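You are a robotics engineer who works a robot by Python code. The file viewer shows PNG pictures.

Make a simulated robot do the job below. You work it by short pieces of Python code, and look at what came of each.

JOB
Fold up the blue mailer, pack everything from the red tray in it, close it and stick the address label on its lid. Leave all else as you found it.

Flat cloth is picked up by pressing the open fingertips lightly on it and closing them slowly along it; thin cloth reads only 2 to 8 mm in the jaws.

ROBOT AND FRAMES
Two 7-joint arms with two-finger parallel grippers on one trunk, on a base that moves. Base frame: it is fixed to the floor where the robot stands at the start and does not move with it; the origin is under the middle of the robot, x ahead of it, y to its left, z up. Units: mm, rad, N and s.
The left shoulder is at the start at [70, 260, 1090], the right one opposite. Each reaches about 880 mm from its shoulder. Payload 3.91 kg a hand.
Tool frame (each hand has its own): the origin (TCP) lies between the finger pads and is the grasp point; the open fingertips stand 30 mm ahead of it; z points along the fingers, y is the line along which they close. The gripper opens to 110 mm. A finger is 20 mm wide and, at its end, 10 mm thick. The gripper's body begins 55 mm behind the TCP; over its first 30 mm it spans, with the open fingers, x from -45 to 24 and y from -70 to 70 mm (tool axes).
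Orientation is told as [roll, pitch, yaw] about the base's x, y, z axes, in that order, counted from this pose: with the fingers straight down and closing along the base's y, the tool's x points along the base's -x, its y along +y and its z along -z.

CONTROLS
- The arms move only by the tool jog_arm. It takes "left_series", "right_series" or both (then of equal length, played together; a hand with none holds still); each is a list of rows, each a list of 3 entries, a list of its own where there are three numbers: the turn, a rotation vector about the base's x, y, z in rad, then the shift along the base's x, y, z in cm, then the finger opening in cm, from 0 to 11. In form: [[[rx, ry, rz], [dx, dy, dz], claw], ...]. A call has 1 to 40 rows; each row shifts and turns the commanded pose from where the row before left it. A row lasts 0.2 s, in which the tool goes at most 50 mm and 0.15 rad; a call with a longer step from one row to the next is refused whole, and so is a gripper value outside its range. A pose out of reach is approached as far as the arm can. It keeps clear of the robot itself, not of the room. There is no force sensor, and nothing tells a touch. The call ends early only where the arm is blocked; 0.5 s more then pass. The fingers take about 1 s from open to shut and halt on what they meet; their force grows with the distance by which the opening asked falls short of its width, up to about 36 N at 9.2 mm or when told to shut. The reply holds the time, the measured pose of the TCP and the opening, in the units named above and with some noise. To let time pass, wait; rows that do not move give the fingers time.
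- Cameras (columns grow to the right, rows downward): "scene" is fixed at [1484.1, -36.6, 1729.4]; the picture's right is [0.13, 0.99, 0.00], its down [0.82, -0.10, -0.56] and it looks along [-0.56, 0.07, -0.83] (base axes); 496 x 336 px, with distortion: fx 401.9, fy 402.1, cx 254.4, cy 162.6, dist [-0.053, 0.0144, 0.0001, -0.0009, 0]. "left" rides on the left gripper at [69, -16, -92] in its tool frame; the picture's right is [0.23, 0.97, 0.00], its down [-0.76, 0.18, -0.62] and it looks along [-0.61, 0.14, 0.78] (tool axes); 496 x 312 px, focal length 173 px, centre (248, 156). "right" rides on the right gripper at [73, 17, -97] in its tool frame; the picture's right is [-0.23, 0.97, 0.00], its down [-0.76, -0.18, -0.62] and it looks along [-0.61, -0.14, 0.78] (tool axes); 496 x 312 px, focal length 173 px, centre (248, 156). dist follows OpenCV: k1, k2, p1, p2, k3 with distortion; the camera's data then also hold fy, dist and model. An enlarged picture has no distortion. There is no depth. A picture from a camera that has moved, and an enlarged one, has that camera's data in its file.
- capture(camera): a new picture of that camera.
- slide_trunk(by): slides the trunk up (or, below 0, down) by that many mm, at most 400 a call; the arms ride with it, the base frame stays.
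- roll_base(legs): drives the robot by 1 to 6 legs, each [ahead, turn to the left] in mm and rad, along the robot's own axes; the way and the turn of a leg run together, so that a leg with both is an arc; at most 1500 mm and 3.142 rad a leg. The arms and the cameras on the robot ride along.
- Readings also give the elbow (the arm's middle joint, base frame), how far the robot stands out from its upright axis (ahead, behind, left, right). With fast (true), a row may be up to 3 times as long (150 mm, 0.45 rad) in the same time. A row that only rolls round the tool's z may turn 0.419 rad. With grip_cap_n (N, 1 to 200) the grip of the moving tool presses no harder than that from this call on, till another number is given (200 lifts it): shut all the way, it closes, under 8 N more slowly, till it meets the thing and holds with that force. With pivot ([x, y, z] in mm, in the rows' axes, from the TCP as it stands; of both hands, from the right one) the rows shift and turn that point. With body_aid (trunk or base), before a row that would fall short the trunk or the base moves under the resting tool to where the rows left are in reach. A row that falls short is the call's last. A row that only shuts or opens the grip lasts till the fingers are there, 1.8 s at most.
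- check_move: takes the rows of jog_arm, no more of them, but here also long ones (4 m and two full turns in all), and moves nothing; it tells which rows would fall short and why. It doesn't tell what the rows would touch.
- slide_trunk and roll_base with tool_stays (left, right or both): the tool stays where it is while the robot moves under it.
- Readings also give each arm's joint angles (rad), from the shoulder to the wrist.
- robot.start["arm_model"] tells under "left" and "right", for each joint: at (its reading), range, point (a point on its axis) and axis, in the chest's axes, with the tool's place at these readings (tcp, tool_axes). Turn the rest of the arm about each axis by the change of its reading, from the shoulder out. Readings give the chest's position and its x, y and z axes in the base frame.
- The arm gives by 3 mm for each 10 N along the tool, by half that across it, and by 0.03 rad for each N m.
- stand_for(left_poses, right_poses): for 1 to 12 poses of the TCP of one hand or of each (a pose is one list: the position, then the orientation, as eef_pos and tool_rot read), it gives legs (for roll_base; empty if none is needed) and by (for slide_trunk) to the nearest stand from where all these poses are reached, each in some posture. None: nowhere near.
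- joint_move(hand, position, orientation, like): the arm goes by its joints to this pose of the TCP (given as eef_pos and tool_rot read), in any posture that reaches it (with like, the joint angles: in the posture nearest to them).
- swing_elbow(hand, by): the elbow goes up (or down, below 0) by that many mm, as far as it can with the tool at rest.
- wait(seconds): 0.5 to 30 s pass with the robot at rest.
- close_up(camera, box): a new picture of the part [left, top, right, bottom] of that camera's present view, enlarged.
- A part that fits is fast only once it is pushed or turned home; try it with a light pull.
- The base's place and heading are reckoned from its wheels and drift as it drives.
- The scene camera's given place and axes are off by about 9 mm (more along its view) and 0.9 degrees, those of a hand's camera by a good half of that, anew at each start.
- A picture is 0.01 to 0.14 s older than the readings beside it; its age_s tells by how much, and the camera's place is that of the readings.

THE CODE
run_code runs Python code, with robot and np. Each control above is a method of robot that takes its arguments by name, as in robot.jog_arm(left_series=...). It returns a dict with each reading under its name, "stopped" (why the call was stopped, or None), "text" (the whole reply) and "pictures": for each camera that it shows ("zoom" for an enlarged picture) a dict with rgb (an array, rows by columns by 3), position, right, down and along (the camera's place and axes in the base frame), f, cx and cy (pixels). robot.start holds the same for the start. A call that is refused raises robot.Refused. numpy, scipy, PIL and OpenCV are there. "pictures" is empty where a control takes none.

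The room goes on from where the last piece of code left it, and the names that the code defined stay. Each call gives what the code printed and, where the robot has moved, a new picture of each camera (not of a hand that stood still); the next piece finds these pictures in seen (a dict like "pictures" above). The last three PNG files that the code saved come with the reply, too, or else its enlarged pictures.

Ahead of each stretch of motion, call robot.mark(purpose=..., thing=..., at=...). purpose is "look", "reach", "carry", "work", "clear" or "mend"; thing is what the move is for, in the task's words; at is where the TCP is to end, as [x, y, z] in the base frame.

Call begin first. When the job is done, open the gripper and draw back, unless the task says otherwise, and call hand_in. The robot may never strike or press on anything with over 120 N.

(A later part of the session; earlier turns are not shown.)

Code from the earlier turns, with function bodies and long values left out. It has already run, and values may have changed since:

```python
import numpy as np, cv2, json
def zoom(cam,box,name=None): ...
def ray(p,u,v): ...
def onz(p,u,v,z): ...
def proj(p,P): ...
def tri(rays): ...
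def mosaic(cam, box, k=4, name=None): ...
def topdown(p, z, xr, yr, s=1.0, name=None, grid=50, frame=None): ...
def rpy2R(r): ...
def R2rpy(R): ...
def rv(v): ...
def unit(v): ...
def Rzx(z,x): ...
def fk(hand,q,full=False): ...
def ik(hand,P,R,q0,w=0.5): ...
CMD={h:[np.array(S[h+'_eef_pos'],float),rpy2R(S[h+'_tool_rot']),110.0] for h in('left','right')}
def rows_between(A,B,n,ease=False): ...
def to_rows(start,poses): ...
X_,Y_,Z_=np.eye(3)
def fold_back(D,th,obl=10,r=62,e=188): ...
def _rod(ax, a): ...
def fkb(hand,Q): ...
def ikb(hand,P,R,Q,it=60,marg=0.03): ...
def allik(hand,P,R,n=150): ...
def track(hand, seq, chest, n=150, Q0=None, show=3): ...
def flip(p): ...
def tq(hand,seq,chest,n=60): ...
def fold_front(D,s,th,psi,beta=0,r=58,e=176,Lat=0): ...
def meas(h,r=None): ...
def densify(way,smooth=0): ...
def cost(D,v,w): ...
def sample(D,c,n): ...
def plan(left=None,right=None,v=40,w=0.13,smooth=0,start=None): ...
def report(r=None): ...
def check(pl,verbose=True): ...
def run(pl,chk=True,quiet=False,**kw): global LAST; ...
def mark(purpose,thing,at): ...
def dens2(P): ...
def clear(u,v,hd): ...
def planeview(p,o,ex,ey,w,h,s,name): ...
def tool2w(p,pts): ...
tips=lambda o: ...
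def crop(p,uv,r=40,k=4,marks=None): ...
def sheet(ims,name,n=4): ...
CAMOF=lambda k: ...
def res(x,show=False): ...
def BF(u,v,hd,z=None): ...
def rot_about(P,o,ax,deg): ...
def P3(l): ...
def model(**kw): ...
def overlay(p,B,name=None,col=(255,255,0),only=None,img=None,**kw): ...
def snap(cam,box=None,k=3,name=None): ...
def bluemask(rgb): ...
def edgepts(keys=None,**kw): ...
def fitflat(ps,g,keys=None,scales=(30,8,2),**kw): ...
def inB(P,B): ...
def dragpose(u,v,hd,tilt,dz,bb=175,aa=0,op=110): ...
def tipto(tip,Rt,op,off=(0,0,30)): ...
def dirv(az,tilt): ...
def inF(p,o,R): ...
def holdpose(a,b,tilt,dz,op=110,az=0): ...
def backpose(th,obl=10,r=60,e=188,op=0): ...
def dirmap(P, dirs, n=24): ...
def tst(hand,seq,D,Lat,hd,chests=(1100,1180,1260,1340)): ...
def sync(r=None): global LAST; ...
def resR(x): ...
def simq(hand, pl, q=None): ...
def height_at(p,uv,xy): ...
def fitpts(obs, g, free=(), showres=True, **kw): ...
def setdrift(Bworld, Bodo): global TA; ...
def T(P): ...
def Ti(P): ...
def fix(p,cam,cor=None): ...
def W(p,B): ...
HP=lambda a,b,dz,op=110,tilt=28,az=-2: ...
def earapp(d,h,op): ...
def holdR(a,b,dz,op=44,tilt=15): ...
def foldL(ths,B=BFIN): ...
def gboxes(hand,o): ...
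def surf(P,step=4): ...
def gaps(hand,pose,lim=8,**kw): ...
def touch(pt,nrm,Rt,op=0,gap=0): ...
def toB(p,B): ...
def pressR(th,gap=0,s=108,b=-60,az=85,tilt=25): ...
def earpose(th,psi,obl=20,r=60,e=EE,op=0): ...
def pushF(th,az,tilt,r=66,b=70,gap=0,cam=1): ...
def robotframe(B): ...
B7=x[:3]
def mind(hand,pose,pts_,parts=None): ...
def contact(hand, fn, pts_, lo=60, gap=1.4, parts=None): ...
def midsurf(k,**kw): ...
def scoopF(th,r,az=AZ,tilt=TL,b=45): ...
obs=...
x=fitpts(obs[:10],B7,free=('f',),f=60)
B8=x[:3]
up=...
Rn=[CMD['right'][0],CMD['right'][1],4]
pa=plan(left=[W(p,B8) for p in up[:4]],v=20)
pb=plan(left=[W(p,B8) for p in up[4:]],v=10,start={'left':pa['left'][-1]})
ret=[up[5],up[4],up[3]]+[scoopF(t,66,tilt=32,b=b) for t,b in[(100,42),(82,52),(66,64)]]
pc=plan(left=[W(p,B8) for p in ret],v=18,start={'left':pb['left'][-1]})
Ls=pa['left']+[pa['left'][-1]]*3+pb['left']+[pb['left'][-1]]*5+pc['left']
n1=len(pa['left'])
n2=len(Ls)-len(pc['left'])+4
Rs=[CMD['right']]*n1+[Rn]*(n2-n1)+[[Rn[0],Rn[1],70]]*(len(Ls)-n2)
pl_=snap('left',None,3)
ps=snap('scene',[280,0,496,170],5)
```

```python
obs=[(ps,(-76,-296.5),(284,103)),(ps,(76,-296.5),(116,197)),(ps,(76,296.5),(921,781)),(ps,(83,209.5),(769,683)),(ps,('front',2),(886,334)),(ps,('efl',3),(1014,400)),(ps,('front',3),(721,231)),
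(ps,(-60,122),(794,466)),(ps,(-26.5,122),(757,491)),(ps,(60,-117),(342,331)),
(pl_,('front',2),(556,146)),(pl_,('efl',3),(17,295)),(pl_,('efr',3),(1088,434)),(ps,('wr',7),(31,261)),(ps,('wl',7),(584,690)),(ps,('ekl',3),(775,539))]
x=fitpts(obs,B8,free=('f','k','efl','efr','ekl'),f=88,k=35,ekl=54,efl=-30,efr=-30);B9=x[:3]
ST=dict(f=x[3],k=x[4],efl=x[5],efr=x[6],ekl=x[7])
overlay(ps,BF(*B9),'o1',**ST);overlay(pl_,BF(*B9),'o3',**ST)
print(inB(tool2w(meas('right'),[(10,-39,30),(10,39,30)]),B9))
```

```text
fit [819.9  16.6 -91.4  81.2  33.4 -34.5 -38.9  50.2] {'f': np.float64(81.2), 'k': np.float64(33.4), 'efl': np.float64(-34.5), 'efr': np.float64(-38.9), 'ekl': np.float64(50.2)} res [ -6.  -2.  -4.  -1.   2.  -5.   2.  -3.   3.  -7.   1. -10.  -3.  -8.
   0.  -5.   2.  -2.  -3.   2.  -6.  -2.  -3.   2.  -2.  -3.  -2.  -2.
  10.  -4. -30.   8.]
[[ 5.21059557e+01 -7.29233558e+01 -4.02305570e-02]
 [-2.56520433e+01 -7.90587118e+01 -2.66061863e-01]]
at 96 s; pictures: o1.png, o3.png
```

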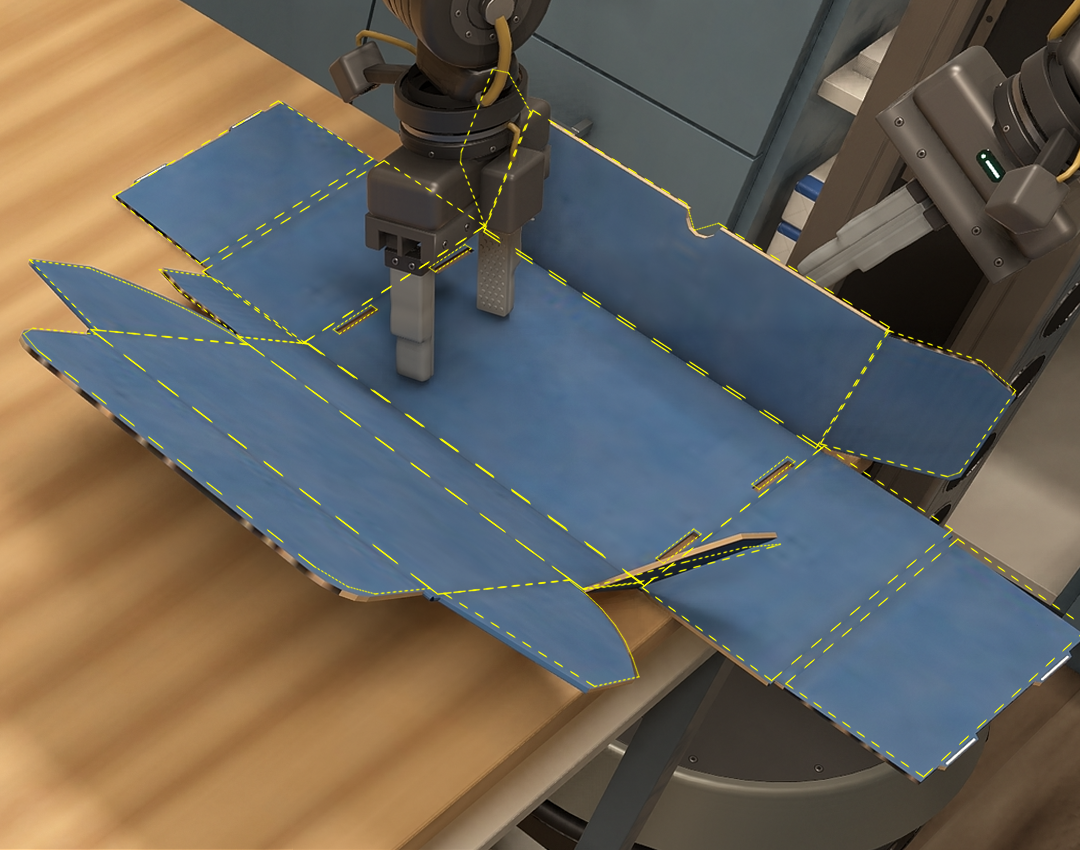

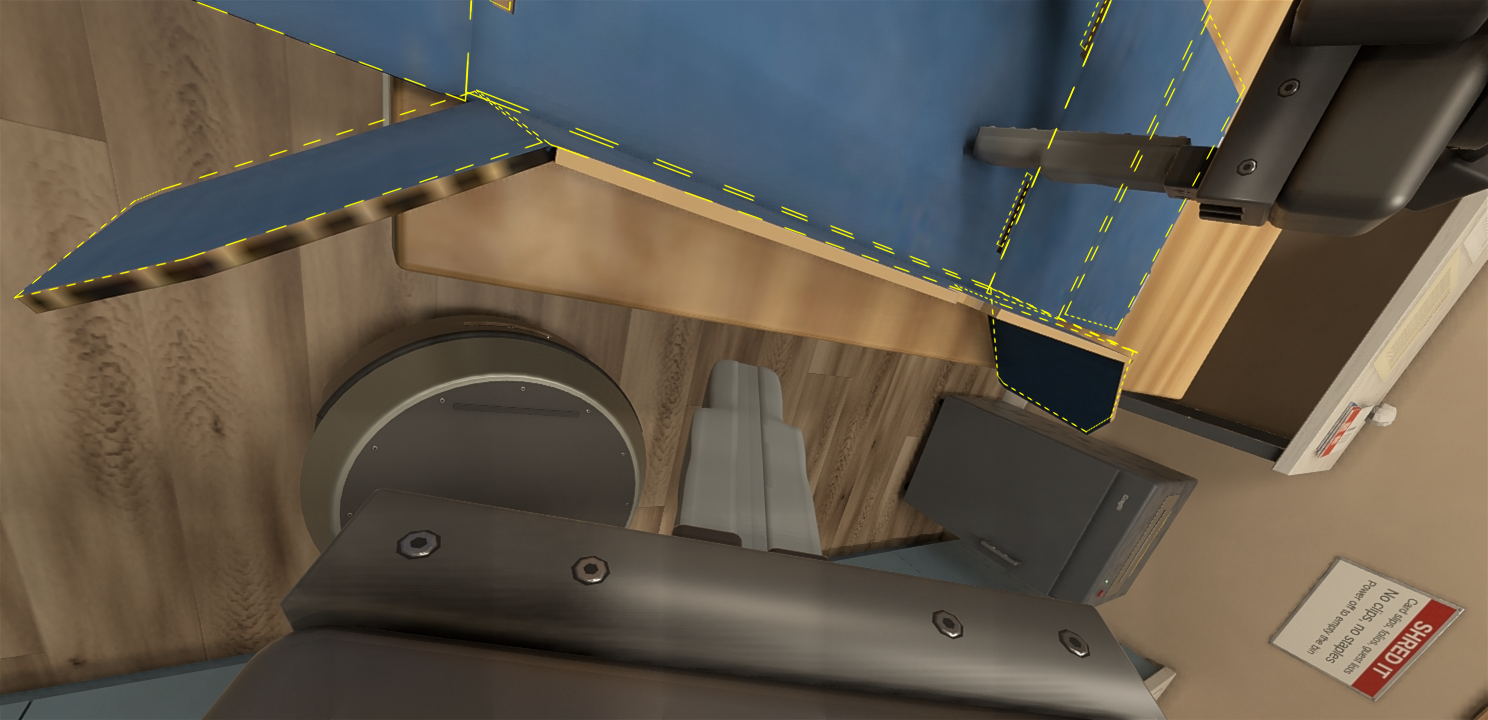

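```python
ST=dict(f=81,k=33,efl=-35,efr=-39,ekl=54)
def xgrip(th,bt,op,n=None,s=58,pitch=0):
    # fingers along -b, jaws across the back wall; bt = b of the fingertips
    Rw=rv(-Y_*np.radians(th)); n=op/2-3.5 if n is None else n
    return [Rw@np.array([s,bt+30,n])+np.array([81,0,-1.4]),Rw@rv(-Z_*np.radians(pitch))@Rzx(-Y_,X_),op]
BT=np.array([822,78,-91.])
cur=toB(CMD['left'],B9)
wayL=[W([cur[0]+[0,15,70],cur[1],10],B9),W(tipto((-20,190,130),Rzx(dirv(-85,60),X_),56),(B9+BT)/2),W(xgrip(33,215,56,n=75),BT),W(xgrip(33,192,56),BT)]
dR=BF(*BT)[0]-BF(*B9)[0]
wayR=[[CMD['right'][0]+dR*1.25,CMD['right'][1],70]]
pl=plan(left=wayL,smooth=30,v=36);n=len(pl['left'])
pr=plan(right=wayR,v=12);pr['right']=[CMD['right']]*2+pr['right'];m=len(pr['right']);print(n,m)
Rs=pr['right']+[pr['right'][-1]]*(n-m)
for i,p in enumerate(pl['left']):
    t=min(1,np.linalg.norm(Rs[i][0]-CMD['right'][0])/np.linalg.norm(dR)/1.25);print(gaps('left',toB(p,B9+(BT-B9)*t),10,**ST),end=' | ')
more=[W(xgrip(33,78,56),BT),W(xgrip(33,78,0,n=1.4),BT)]+[W(xgrip(t,78,0,n=1.4),BT) for t in(50,70,87)]+[W(xgrip(87,78,0,n=1.4),(822,85,-100))]
p2=plan(left=more,start={'left':pl['left'][-1]})
check({'left':pl['left']+p2['left'],'right':Rs+[Rs[-1]]*len(p2['left'])});simq('left',pl)
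for bt,ps_ in[(170,54),(150,66),(123,90),(100,113),(78,130)]: print(bt,gaps('left',xgrip(33,bt,56),8,**{**ST,'ekl':ps_}))
print(gaps('left',xgrip(33,78,5,n=1.4),8,**{**ST,'ekl':178}));print(gaps('left',xgrip(87,78,5,n=1.4),8,**{**ST,'ekl':178,'k':87}))
```

```text
15 10
 |  |  |  |  |  |  |  |  |  |  |  |  |  |  | check(30 rows): every row is in reach
left end q [ 1.06  0.57 -1.57  0.58  0.27  1.54 -0.82] elbow [ 884.  869. 1086.] worst err 0.0
170 tip+/ekl 3
150 tip+/ekl 1
123 tip-/back 5, tip+/ekl 1, tip-/ekl 4
100 tip-/back 5, fin-/back 5, tip+/ekl 2, tip-/ekl 3, fin-/ekl 4
78 tip-/back 5, fin-/back 5, tip+/ekl 1, fin-/ekl 3, cam/wl 6
tip+/back 2, fin+/back 2, tip-/back 3, fin-/back 3, tip+/ekl 4, fin+/ekl 5, tip-/ekl 0, fin-/ekl -0, cam/wl 7
tip+/back 3, fin+/back 2, tip-/back 2, fin-/back 2, tip+/ekl 4, fin+/ekl 5, tip-/ekl 0, fin-/ekl -0, cam/wl 7
at 96 s; pictures: scene
```

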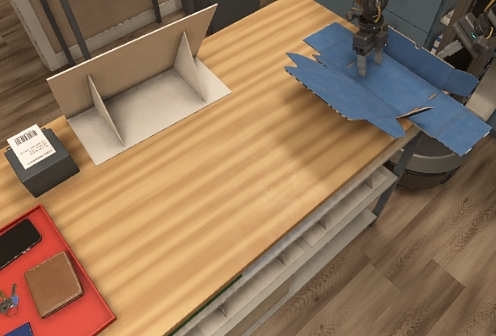

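```python
mark('reach','blue mailer',pl['left'][-1][0])
run({'left':pl['left'],'right':Rs})
pl_=snap('left',None,3);overlay(pl_,BF(*BT),'o3',**ST)
ps=snap('scene',[280,0,496,170],5);overlay(ps,BF(*BT),'o1',**ST);
```

```text
left [903.8 544.2 954.2] err [ 1.4 -0.4  0.6] rot err [-0.002 -0.004 -0.001] open 56.1 q [ 1.06  0.57 -1.57  0.58  0.23  1.54 -0.86] elb [ 882.  867. 1088.]
  right [588.8 475.5 934.3] err [-0.4  0.2  4.9] rot err [ 0.001 -0.004 -0.001] open 70.2 q [ 1.56  0.21 -1.77  1.54 -1.12  0.07  1.26] elb [ 308.  390. 1236.]
  t 99.0 chest [320.2, 929.9, 1251.0] stopped None
at 99 s; pictures: scene, right, left, o3.png, o1.png
```

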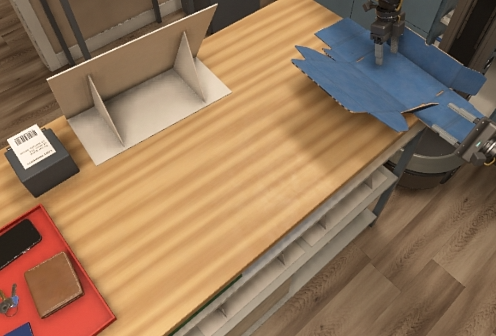

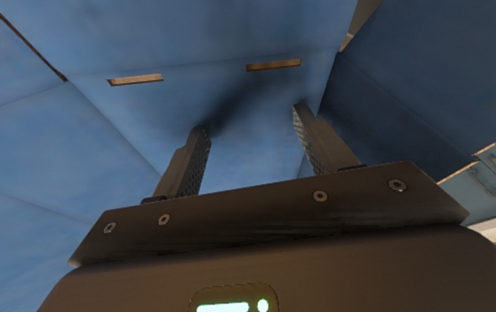

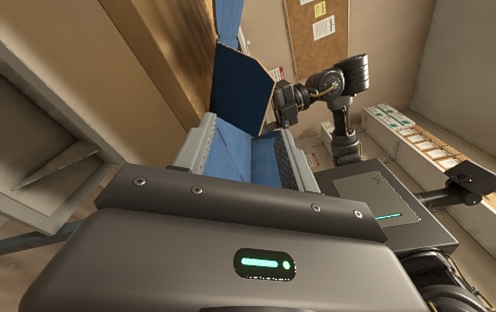

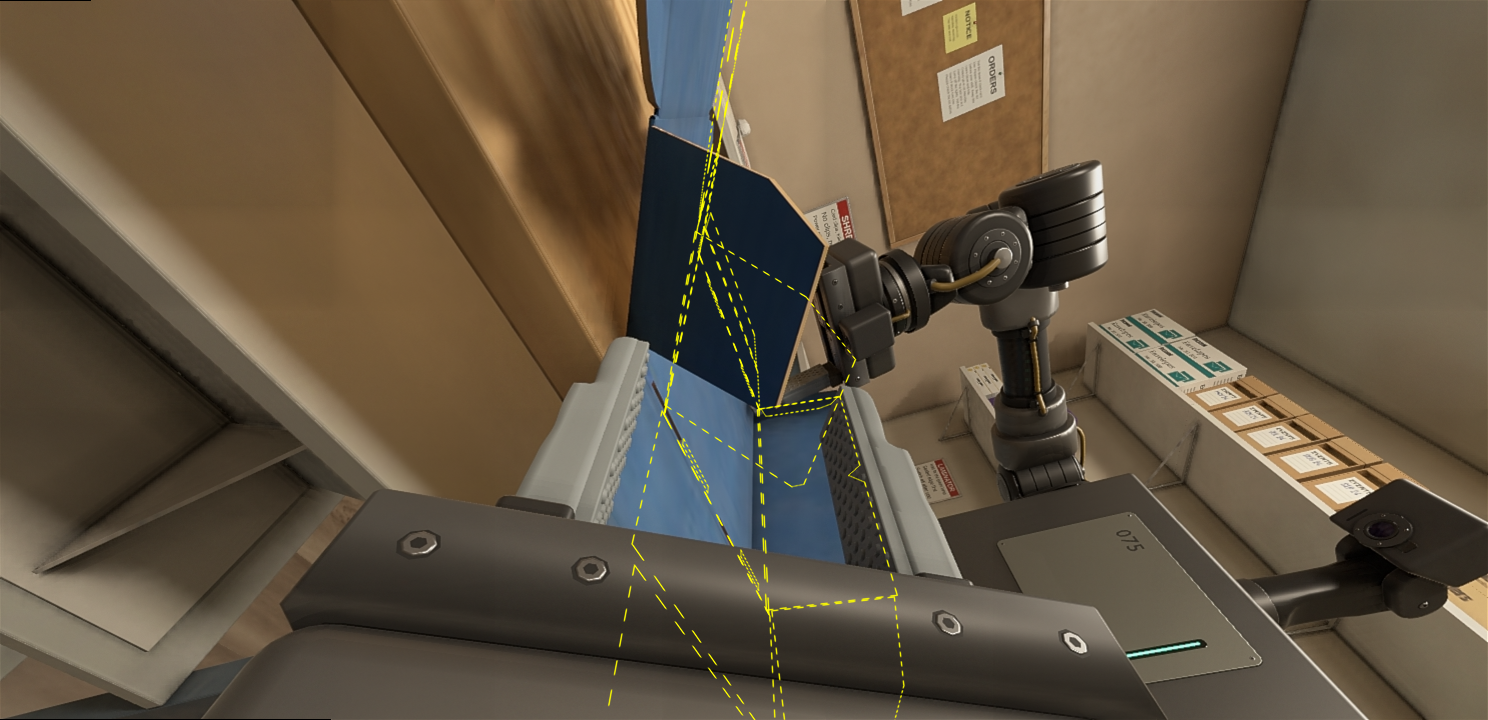

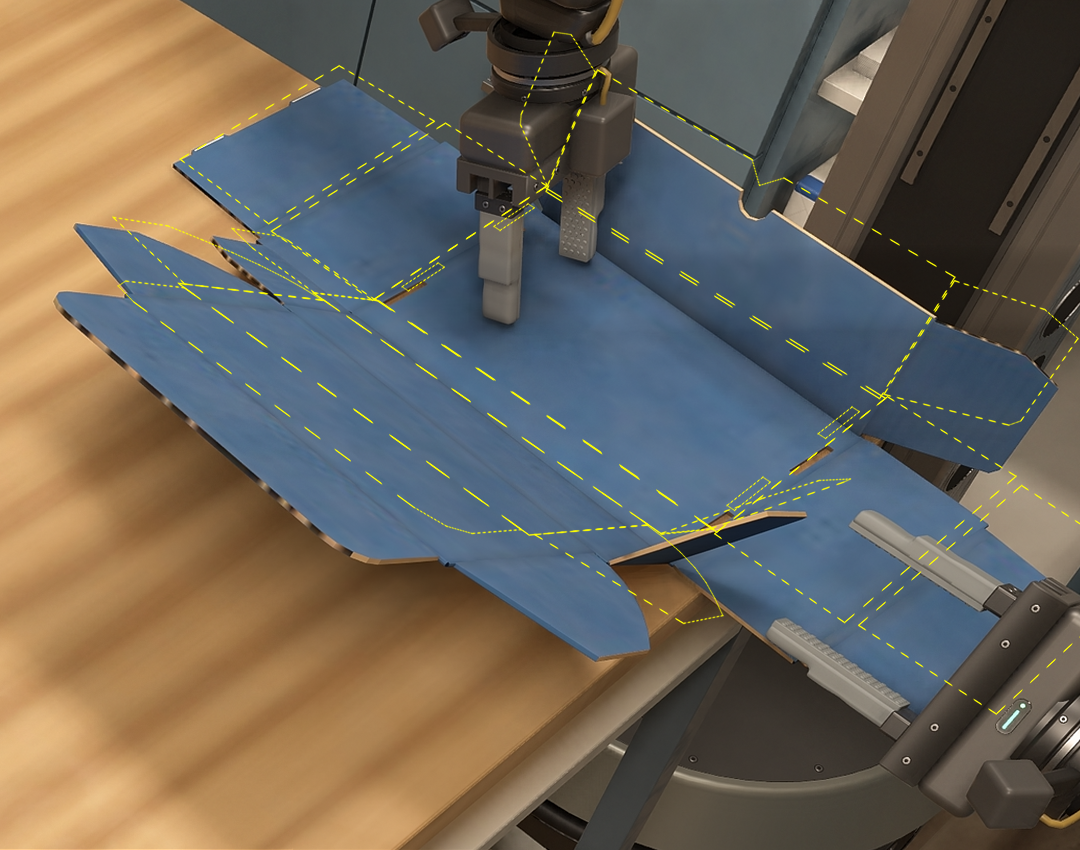

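```python
obs=[(ps,(-76,-296.5),(344,80)),(ps,(76,-296.5),(173,165)),(ps,(83,209.5),(792,661)),(ps,('front',2),(935,319)),(ps,('efl',3),(1057,386)),(ps,('front',3),(772,211)),
(ps,(-60,122),(832,450)),(ps,(-26.5,122),(795,476)),(ps,(60,-117),(392,304)),(ps,(-83,209.5),(988,526)),(ps,('wr',7),(76,225)),(ps,('wl',7),(599,657)),
(pl_,('ekl',3),(826,246)),(pl_,('ekl',4),(768,179)),(pl_,('ekl',5),(652,125))]
x=fitpts(obs,BT,free=('f','k','efl','ekl'),**ST);B10=x[:3]
ST.update(f=x[3],k=x[4],efl=x[5],ekl=x[6])
overlay(ps,BF(*B10),'o1',**ST);overlay(pl_,BF(*B10),'o3',**ST)
print(inB(tool2w(meas('right'),[(10,-39,30),(10,39,30)]),B10),gaps('left',toB(meas('left'),B10),15,**ST))
k=ST['k']
more=[W(xgrip(k,188,56),B10),W(xgrip(k,78,56),B10),W(xgrip(k,78,0,n=1.4),B10)]+[W(xgrip(t,78,0,n=1.4),B10) for t in(50,70,87)]+[W(xgrip(87,78,0,n=1.4),(822,85,-100))]
check(plan(left=more));print([T(p).round(0) for p in tool2w(more[1],[(-22,-58,-55),(-22,58,-55),(22,-58,-55),(22,58,-55)])])
```

```text
fit [826.8  50.7 -95.   81.9  32.  -33.7  53.8] {'f': np.float64(81.9), 'k': np.float64(32.0), 'efl': np.float64(-33.7), 'ekl': np.float64(53.8)} res [ 0. -3.  0. -2.  5. -1. -1. -2.  4. -0. -2. -2.  4. -1.  3. -2. -3.  1.
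  3. -4. -0. -2.  2. -1. -1. -4.  1. -3.  0. -2.]
[[ 1.33132316e+01 -7.92758171e+01 -7.97397703e-02]
 [-6.39372910e+01 -9.00616461e+01 -2.30253167e-01]] tip-/sl 15, fin-/il 14, car-/il 12, rail/il 1, house/il 7, block/il 10
check(16 rows): left hand would fall short: row 1, 2 (row 1: the arm is stretched; short by 4.0 mm and 0.0 rad; another posture of the arm reaches the last pose; with body_aid the robot looks for a place from which the rows are in reach)
[array([978., -92., 892.]), array([983., -31., 991.]), array([ 975., -129.,  915.]), array([ 980.,  -68., 1014.])]
at 99 s; pictures: scene, o1.png, o3.png
```

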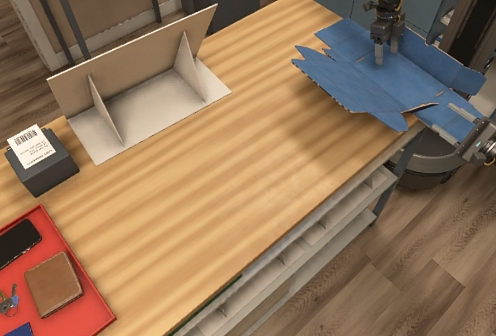

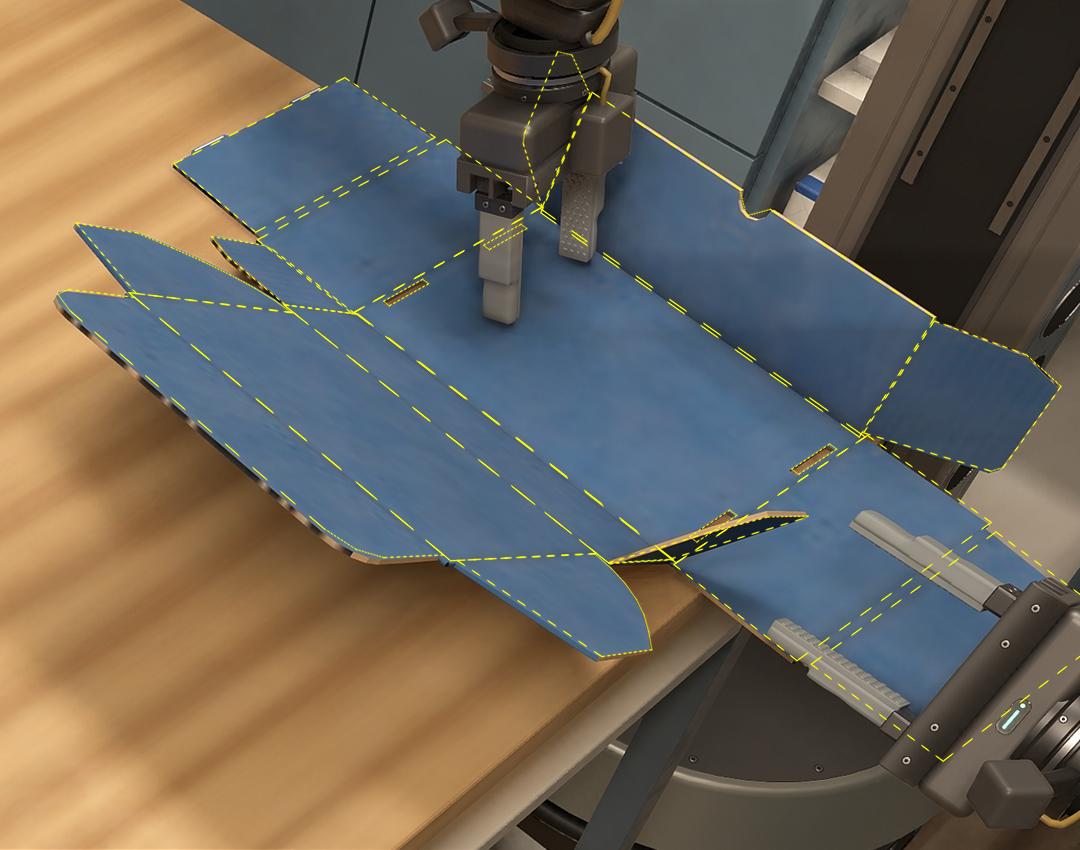

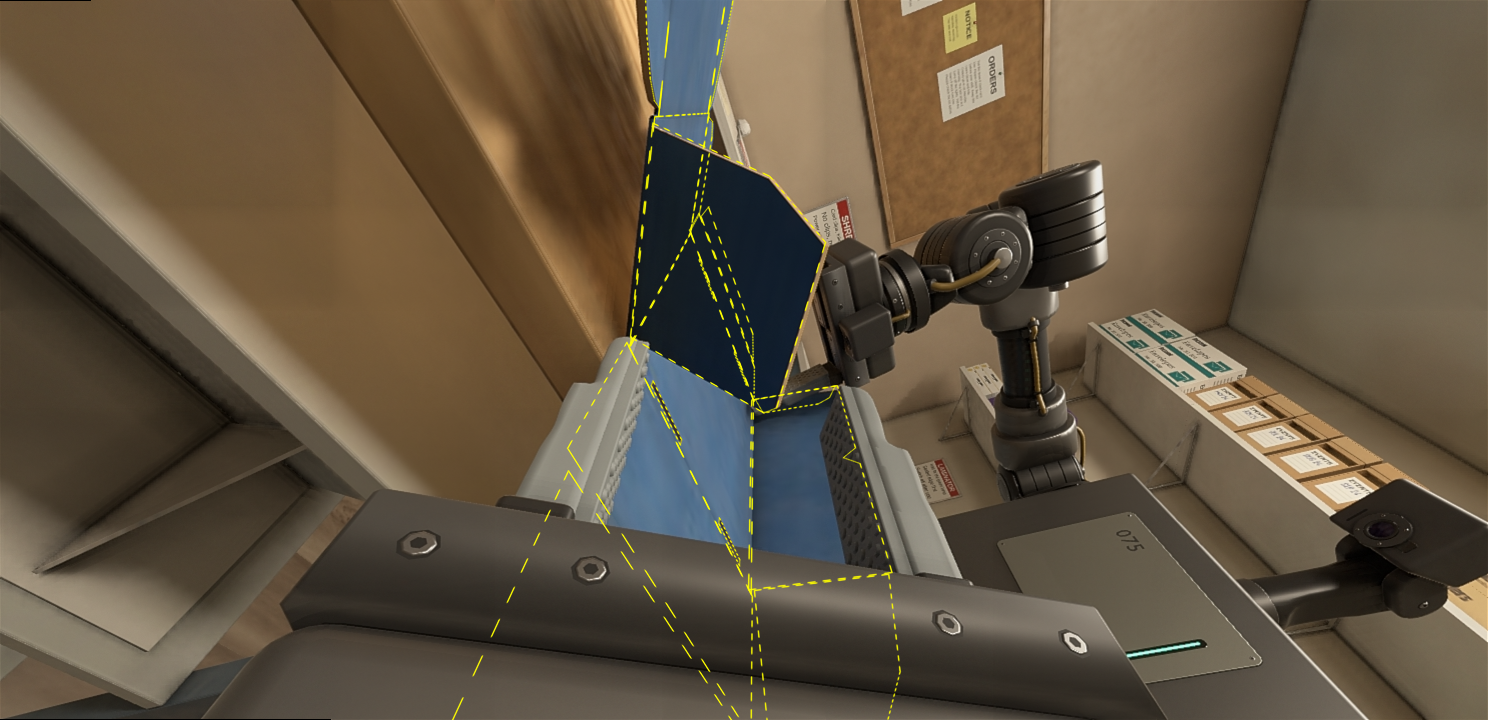

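```python
def yawed(p,deg): return [p[0],rv(Z_*np.radians(deg))@p[1],p[2]]
k=32
way=[W(yawed(xgrip(k,186,60,n=22),5),B10),W(yawed(xgrip(k,130,60,n=22),3),B10),W(yawed(xgrip(k,78,60,n=23),1),B10)]
pa=plan(left=way,v=22,smooth=10)
cl=[W(xgrip(k,78,o,n=o/2-4.5),B10) for o in(48,36,25,15)]
mark('work','blue mailer',cl[-1][0])
run({'left':pa['left']+cl+[cl[-1]]})
pl_=snap('left',None,3);overlay(pl_,BF(*B10),'o3',**{**ST,'ekl':168})
ps=snap('scene',[340,40,496,150],6);overlay(ps,BF(*B10),'o1',**{**ST,'ekl':168});
```

```text
check(13 rows): left hand would fall short: row 2, 3, 12 (row 2: the arm is stretched; short by 9.0 mm and 0.0 rad; the last pose is in reach with the trunk moved by -50.0 mm; with body_aid the robot looks for a place from which the rows are in reach)
Traceback (most recent call last):
  File "code70", line 8, in <module>
    run({'left':pa['left']+cl+[cl[-1]]})
    ~~~^^^^^^^^^^^^^^^^^^^^^^^^^^^^^^^^^
  File "code12", line 49, in run
    if chk and not check(pl,False): raise RuntimeError('not reachable')
                                    ^^^^^^^^^^^^^^^^^^^^^^^^^^^^^^^^^^^
RuntimeError: not reachable
at 99 s; pictures: scene
```

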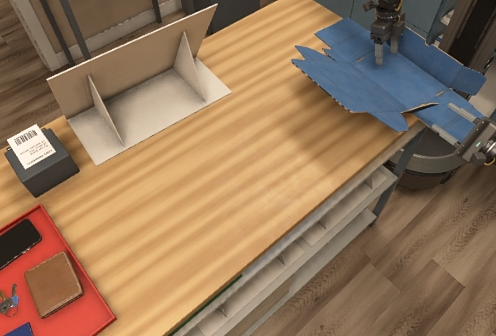

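```python
def entry(yaw,pitch,s=58):
    way=[W(yawed(xgrip(k,186,60,n=22,pitch=pitch,s=s),yaw),B10),W(yawed(xgrip(k,130,60,n=22,pitch=pitch,s=s),yaw*0.8),B10),W(yawed(xgrip(k,78,60,n=23,pitch=pitch,s=s),yaw*0.3),B10)]
    pa=plan(left=way,v=22,smooth=10); cl=[W(xgrip(k,78,o,n=o/2-4.5,pitch=pitch,s=s),B10) for o in(48,36,25,15)]
    return {'left':pa['left']+cl+[cl[-1]]}
for yaw,pitch,s_ in[(0,0,58),(8,0,58),(0,-5,58),(6,-5,58),(0,6,58),(0,0,52)]:
    print(yaw,pitch,s_);pl=entry(yaw,pitch,s_);check(pl);simq('left',pl)
```

```text
0 0 58
check(13 rows): left hand would fall short: row 2, 3 (row 2: the arm is stretched; short by 16.0 mm and 0.017 rad; the last pose is in reach with the trunk moved by -50.0 mm; with body_aid the robot looks for a place from which the rows are in reach)
left end q [ 1.11  0.33 -1.59  0.46 -0.    1.48 -1.03] elbow [ 835.  792. 1087.] worst err 33.8
8 0 58
check(13 rows): left hand would fall short: row 3, 10, 11, 12 (row 3: the arm is stretched; short by 18.0 mm and 0.017 rad; the last pose is in reach with the trunk moved by -50.0 mm; with body_aid the robot looks for a place from which the rows are in reach)
left end q [ 1.11  0.17 -1.59  0.11 -0.    1.68 -1.03] elbow [ 791.  752. 1081.] worst err 20.7
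0 -5 58
check(13 rows): left hand would fall short: row 2, 3 (row 2: the arm is stretched; short by 12.0 mm and 0.017 rad; the last pose is in reach with the trunk moved by -50.0 mm; with body_aid the robot looks for a place from which the rows are in reach)
left end q [ 1.07  0.37 -1.52  0.54 -0.    1.4  -1.04] elbow [ 842.  806. 1079.] worst err 120.4
6 -5 58
check(13 rows): left hand would fall short: row 3, 11, 12 (row 3: the arm is stretched; short by 8.0 mm and 0.017 rad; the last pose is in reach with the trunk moved by -50.0 mm; with body_aid the robot looks for a place from which the rows are in reach)
left end q [ 1.08  0.18 -1.51  0.13  0.08  1.63 -0.96] elbow [ 792.  757. 1075.] worst err 76.5
0 6 58
check(13 rows): left hand would fall short: row 2, 3 (row 2: the arm is stretched; short by 19.0 mm and 0.07 rad; the last pose is in reach with the trunk moved by -100.0 mm; with body_aid the robot looks for a place from which the rows are in reach)
left end q [ 1.15  0.33 -1.68  0.47 -0.    1.53 -1.02] elbow [ 838.  787. 1098.] worst err 43.8
0 0 52
check(13 rows): left hand would fall short: row 2, 3 (row 2: the arm is stretched; short by 16.0 mm and 0.035 rad; the last pose is in reach with the trunk moved by -50.0 mm; with body_aid the robot looks for a place from which the rows are in reach)
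left end q [ 1.1   0.16 -1.59  0.09 -0.    1.69 -1.03] elbow [ 786.  750. 1079.] worst err 30.0
at 99 s; pictures: scene
```

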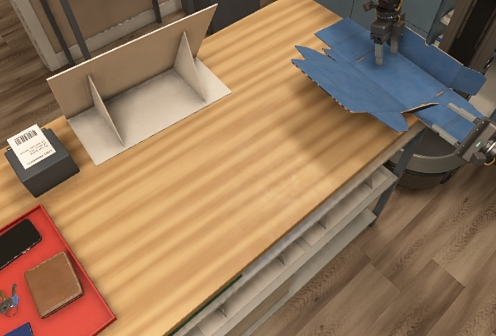

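```python
mark('reach','blue mailer',CMD['left'][0])
r=robot.slide_trunk(by=-90,tool_stays='both');LAST=r;print(r['text'][-200:]);report()
pl=entry(0,0);check(pl);simq('left',pl)
pl_=snap('left',None,3);overlay(pl_,BF(*B10),'o3',**ST)
pr_=snap('right',None,3);overlay(pr_,BF(*B10),'o2',**ST);
```

```text
, heading: [319.3, 928.8, -0.989]
stands out: [738.0, 284.0, 561.0, 376.0]
chest position: [319.0, 931.3, 1161.5]
chest axes: [[0.5507, -0.8347, 0.0003], [0.8347, 0.5507, -0.0002], [0.0, 0.0004, 1.0]]
  left [903.4 543.6 954.8] err [ 1.  -1.   1.2] rot err [ 0.001 -0.003  0.001] open 56.1 q [ 1.22  0.74 -1.64  0.94  0.25  1.35 -0.73] elb [ 924.  909. 1059.]
  right [588.6 475.7 934.4] err [-0.6  0.4  5. ] rot err [ 0.001 -0.004 -0.   ] open 70.2 q [ 1.71  0.22 -1.69  1.61 -1.22  0.2   1.34] elb [ 302.  387. 1210.]
  t 100.9 chest [319.0, 931.3, 1161.5] stopped None
check(13 rows): every row is in reach
left end q [ 1.21  0.38 -1.62  0.55  0.22  1.44 -0.72] elbow [ 853.  793. 1033.] worst err 0.0
at 101 s; pictures: scene, o3.png, o2.png
```

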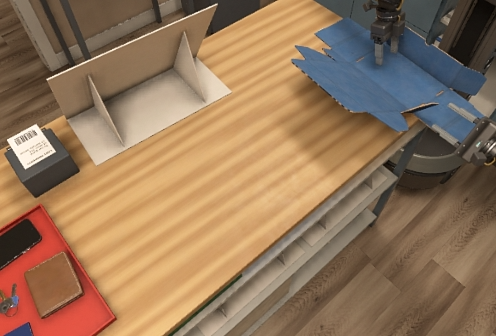

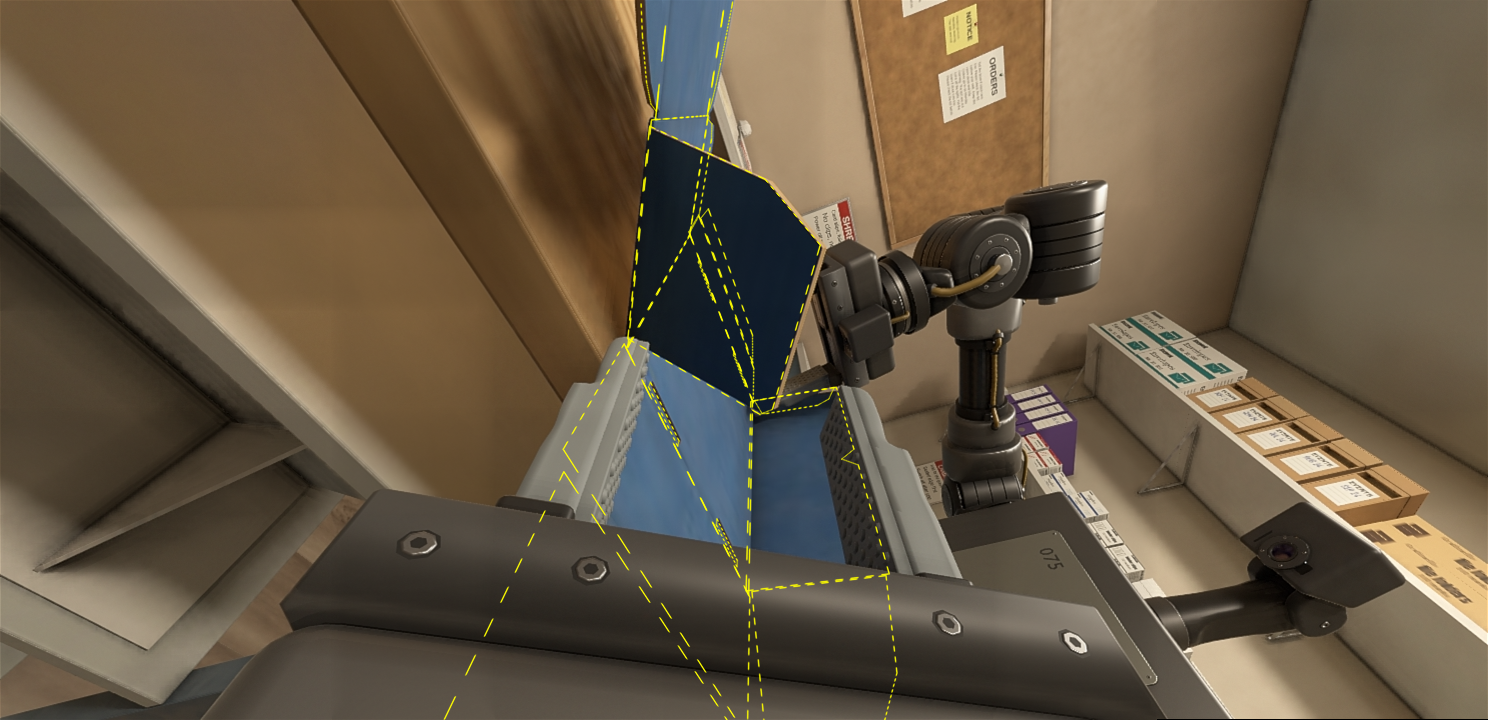

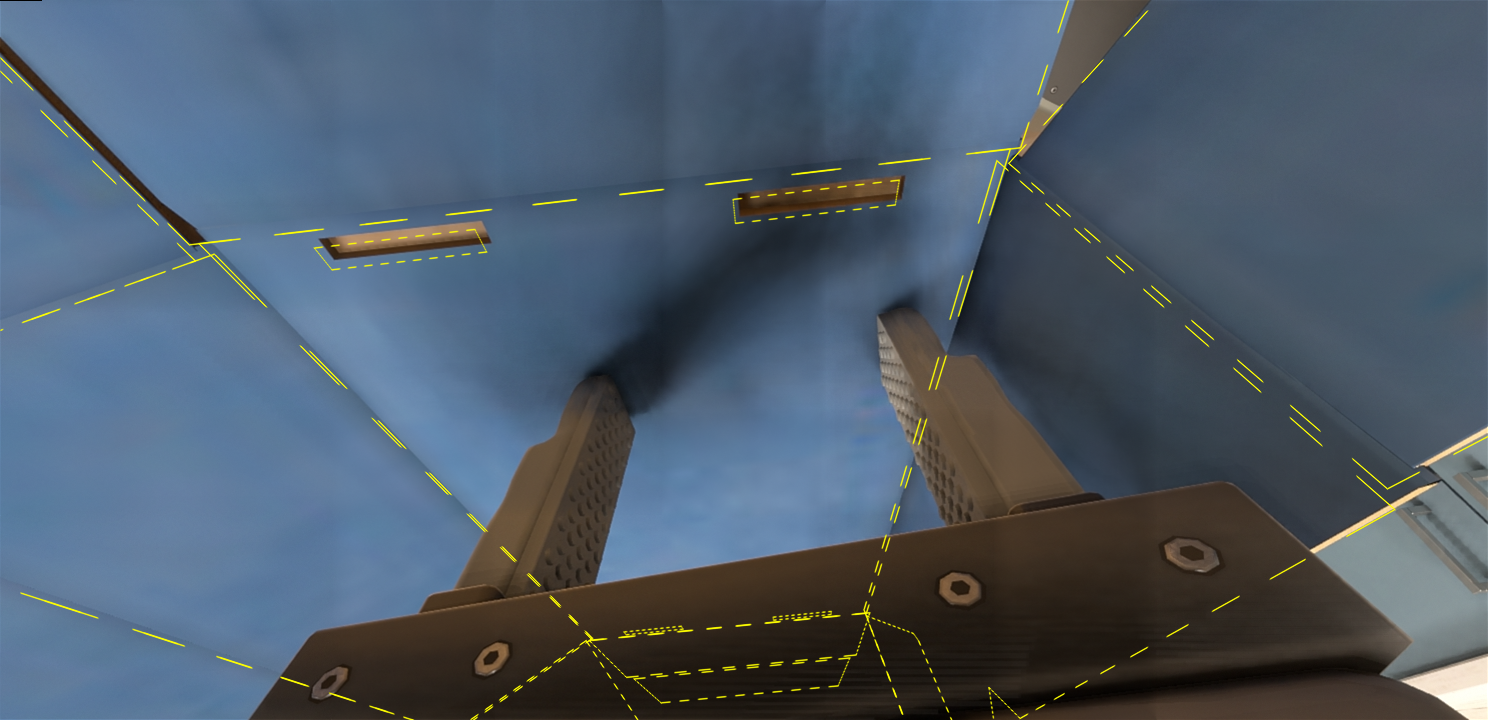

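```python
pl=entry(3,0)
mark('work','blue mailer',pl['left'][-1][0])
run(pl)
pl_=snap('left',None,3);overlay(pl_,BF(*B10),'o3',**{**ST,'ekl':168})
ps=snap('scene',[340,40,496,150],6);overlay(ps,BF(*B10),'o1',**{**ST,'ekl':168});
```

```text
left [831.2 438.  933.9] err [-0.4 -1.4 -0.9] rot err [0.004 0.    0.001] open 14.9 q [ 1.22  0.38 -1.62  0.56  0.19  1.43 -0.74] elb [ 856.  791. 1036.]
  right [588.5 476.  934.3] err [-0.7  0.7  4.9] rot err [ 0.001 -0.002  0.002] open 70.2 q [ 1.7   0.22 -1.69  1.61 -1.22  0.2   1.33] elb [ 302.  387. 1210.]
  t 103.7 chest [318.8, 931.5, 1161.5] stopped None
at 104 s; pictures: scene, left, o3.png, o1.png
```

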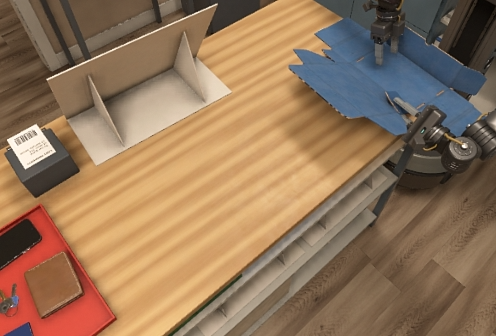

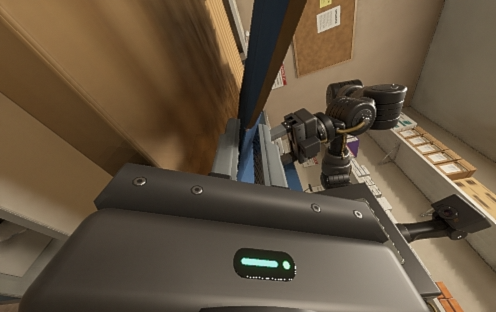

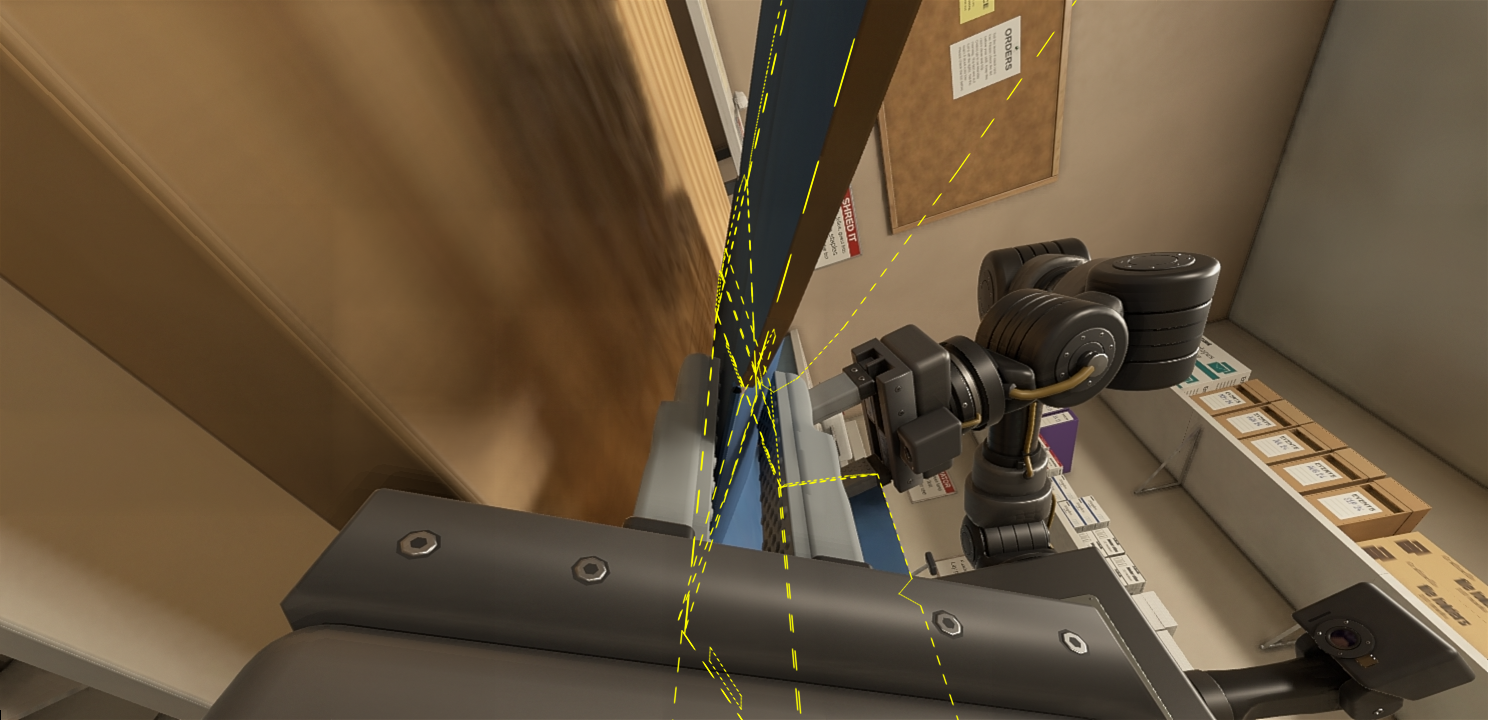

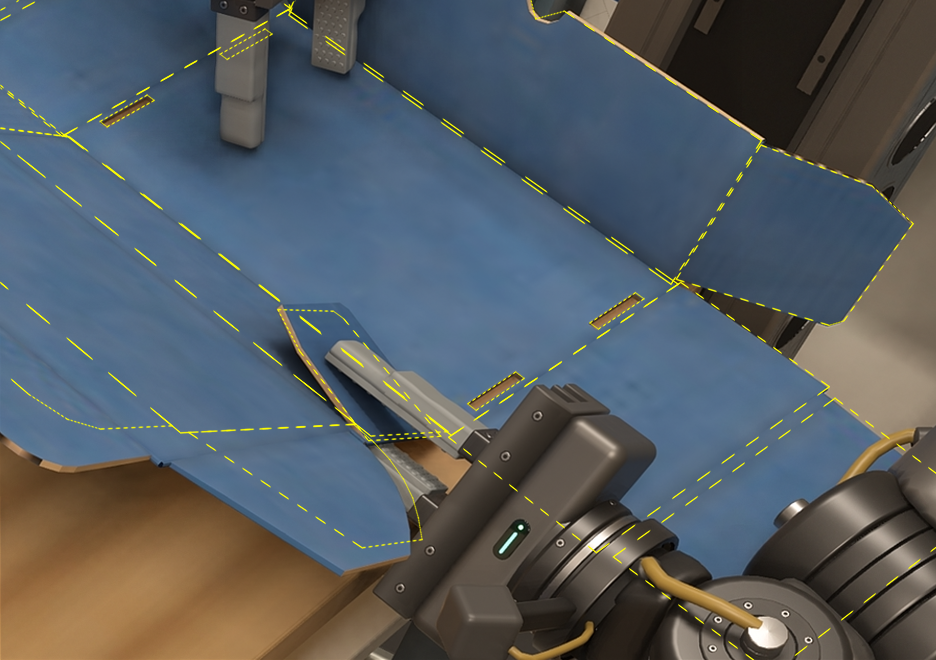

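```python
g=W(xgrip(k,78,0,n=1.0),B10)
mark('work','blue mailer',g[0])
run({'left':[[g[0],g[1],6],g]},grip_cap_n=22)
pl_=snap('left',[200,60,320,190],6,'zz')
```

```text
left [831.2 439.1 933.9] err [-0.9  0.6  0.8] rot err [-0.003  0.007 -0.009] open 8.0 q [ 1.21  0.36 -1.61  0.52  0.18  1.47 -0.74] elb [ 852.  786. 1032.]
  right [588.4 476.  934.3] err [-0.8  0.7  4.9] rot err [-0.002 -0.004 -0.002] open 70.2 q [ 1.7   0.22 -1.69  1.61 -1.22  0.2   1.34] elb [ 302.  387. 1210.]
  t 104.9 chest [318.8, 931.5, 1161.6] stopped None
at 105 s; pictures: scene, left, zz.png
```

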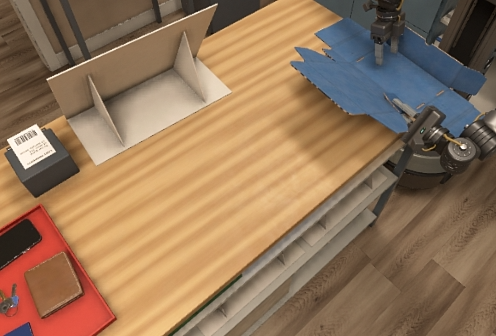

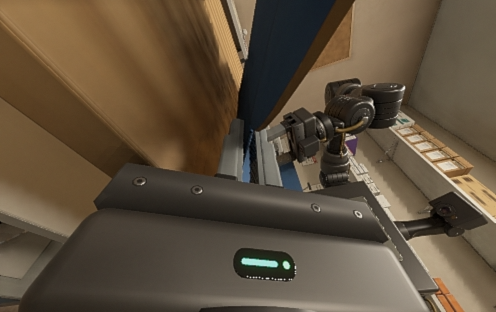

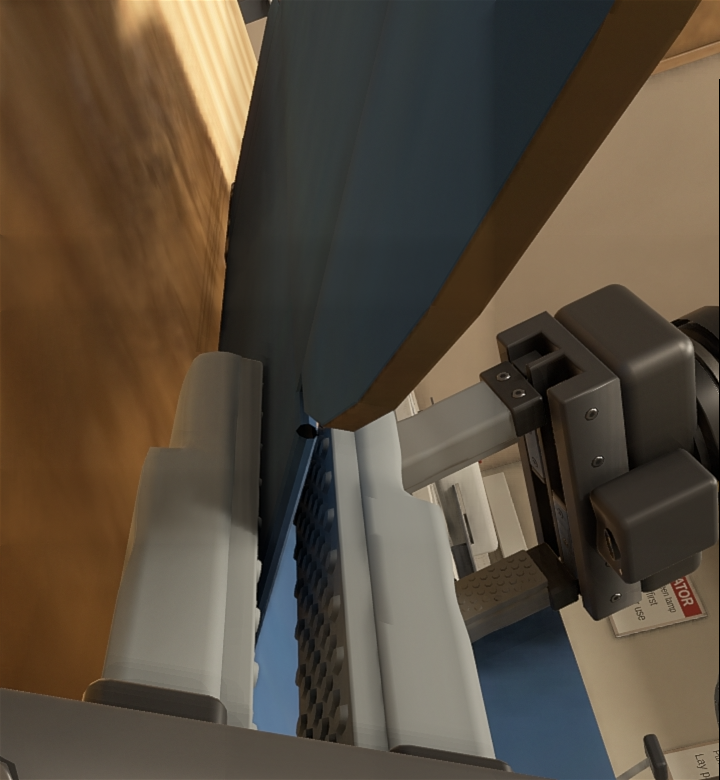

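```python
BC=np.array([822,82,-100.]);KB=86
ST.update(k=KB,ekl=170,f=82)
def earpt(name,r,h,**kw):
    # point on an ear's mid-plane at r from its crease and h along it, with the outer normal
    P=model(**kw)[name];e=unit(P[1]-P[0]);u=unit(P[5]-P[0]);n=np.cross(e,u)
    flat=model()[name];sg=-np.sign(np.cross(unit(flat[1]-flat[0]),unit(flat[5]-flat[0]))[2]);n=n*sg
    return P[0]+e*r+u*(h-3.5)+1.4*n,n
def pushEar(name,psi,az,tilt,camdir,r=56,h=42,gap=0,hand='right',op=0):
    kw={**ST,name:psi};pt,n=earpt(name,r,h,**kw);Rt=Rzx(dirv(az,tilt),camdir)
    return contact(hand,lambda d:tipto(pt+n*d,Rt,op),surf(model(**kw)[name],3),lo=30,gap=2.8+gap,parts=('tip','fin'))
EB=[(0,90,52),(25,88,52),(50,84,50),(75,76,48),(100,66,45),(125,56,42),(145,48,40),(163,44,40)]
eb=[pushEar('ekr',p,az,tl,-Z_) for p,az,tl in EB]
for (p,az,tl),q in zip(EB,eb): print(p,tool2w(q,[0,0,30]).round(0),gaps('right',q,10,**{**ST,'ekr':p}))
e0=eb[0];preE=[e0[0]+[8,0,0],e0[1],0];outE=[e0[0]+[6,-42,14],e0[1],0]
upR=[CMD['right'][0]+[0,0,95],CMD['right'][1],40]
sideR=W(tipto((20,-250,85),Rzx(dirv(90,42),-Z_),0),BC)
wl=[W(xgrip(t,78,0,n=1.0),B10+(BC-B10)*max(0,(t-45)/(KB-45))) for t in np.linspace(32,KB,10)[1:]]
pa=plan(right=[[CMD['right'][0]+[0,0,14],CMD['right'][1],50]],v=14)
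stt={'left':CMD['left'],'right':pa['right'][-1]}
pb=plan(left=wl,right=[W(tipto((-10,-150,45),Rzx(dirv(90,25),-Y_),20),B10),sideR],start=stt,w=0.11,smooth=30)
pc=plan(right=[W(outE,BC),W(preE,BC)],start={'right':sideR},v=30,smooth=16)
pd=plan(right=[W(p,BC) for p in eb],start={'right':pc['right'][-1]},v=22)
A1={'left':[CMD['left']]*len(pa['right'])+pb['left']+[pb['left'][-1]]*len(pc['right']),'right':pa['right']+pb['right']+pc['right']}
check({'left':A1['left']+[A1['left'][-1]]*len(pd['right']),'right':A1['right']+pd['right']});simq('right',{'right':A1['right']+pd['right']});simq('left',A1)
for l,r_ in zip(A1['left'],A1['right']):
    j=int(np.argmin([np.linalg.norm(l[0]-w[0]) for w in wl]));t=np.linspace(32,KB,10)[1:][j];Bx=B10+(BC-B10)*max(0,(t-45)/(KB-45))
    print(round(t),gaps('right',toB(r_,Bx),10,**{**ST,'k':t}),end=' | ')
```

```text
0 [ 101. -179.   39.] tip+/ekr 7, fin+/ekr 3
25 [  72. -179.   41.] tip+/ekr 3, fin+/ekr 6
50 [  49. -169.   43.] tip+/ekr 3, tip-/ekr 10
75 [  33. -149.   44.] tip+/ekr 3, tip-/ekr 8
100 [  27. -123.   44.] tip+/ekr 3, tip-/ekr 5
125 [ 33. -98.  44.] tip+/ekr 3, tip-/ekr 3
145 [ 43. -83.  43.] tip+/ekr 5, tip-/ekr 3
163 [ 56. -73.  42.] tip+/ekr 7, tip-/ekr 3
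check(27 rows): every row is in reach
right end q [ 1.61  0.4  -1.55  1.99 -1.16 -0.51  2.43] elbow [ 240.  364. 1178.] worst err 0.0
left end q [ 1.3   0.55 -1.94  0.99  0.73  1.2  -1.3 ] elbow [ 896.  841. 1062.] worst err 0.0
38 tip+/floor 9, tip-/floor 9 | 38  | 44  | 50  | 56  | 62  | 68  | 74  | 80  | 86  | 86  | 86  | 86  | 86  | 86  | 86  | 86  |
at 105 s; pictures: scene
```

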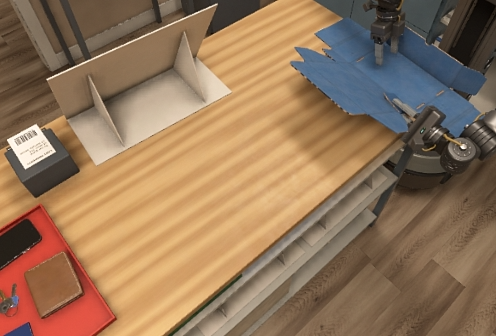

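```python
n=len(pa['right'])+len(pb['right'])
mark('work','blue mailer',A1['left'][n-1][0])
run({h:A1[h][:n] for h in A1})
pl_=snap('left',None,3);overlay(pl_,BF(*BC),'o3',**ST)
pr_=snap('right',None,3);overlay(pr_,BF(*BC),'o2',**ST)
ps=snap('scene',[290,0,496,150],5);overlay(ps,BF(*BC),'o1',**ST);
```

```text
left [784.9 486.6 960.4] err [ 0.1 -2.1  1. ] rot err [-0.003  0.001  0.006] open 7.8 q [ 1.31  0.55 -1.94  1.    0.73  1.19 -1.31] elb [ 899.  840. 1064.]
  right [ 415.9  385.3 1010.7] err [0.  1.2 0.5] rot err [-0.001  0.003  0.006] open 0.0 q [ 1.62  0.98 -1.46  1.96 -1.01  0.37  1.27] elb [  22.  369. 1178.]
  t 107.5 chest [320.1, 931.2, 1163.9] stopped None
at 108 s; pictures: scene, right, left, o3.png, o2.png, o1.png
```

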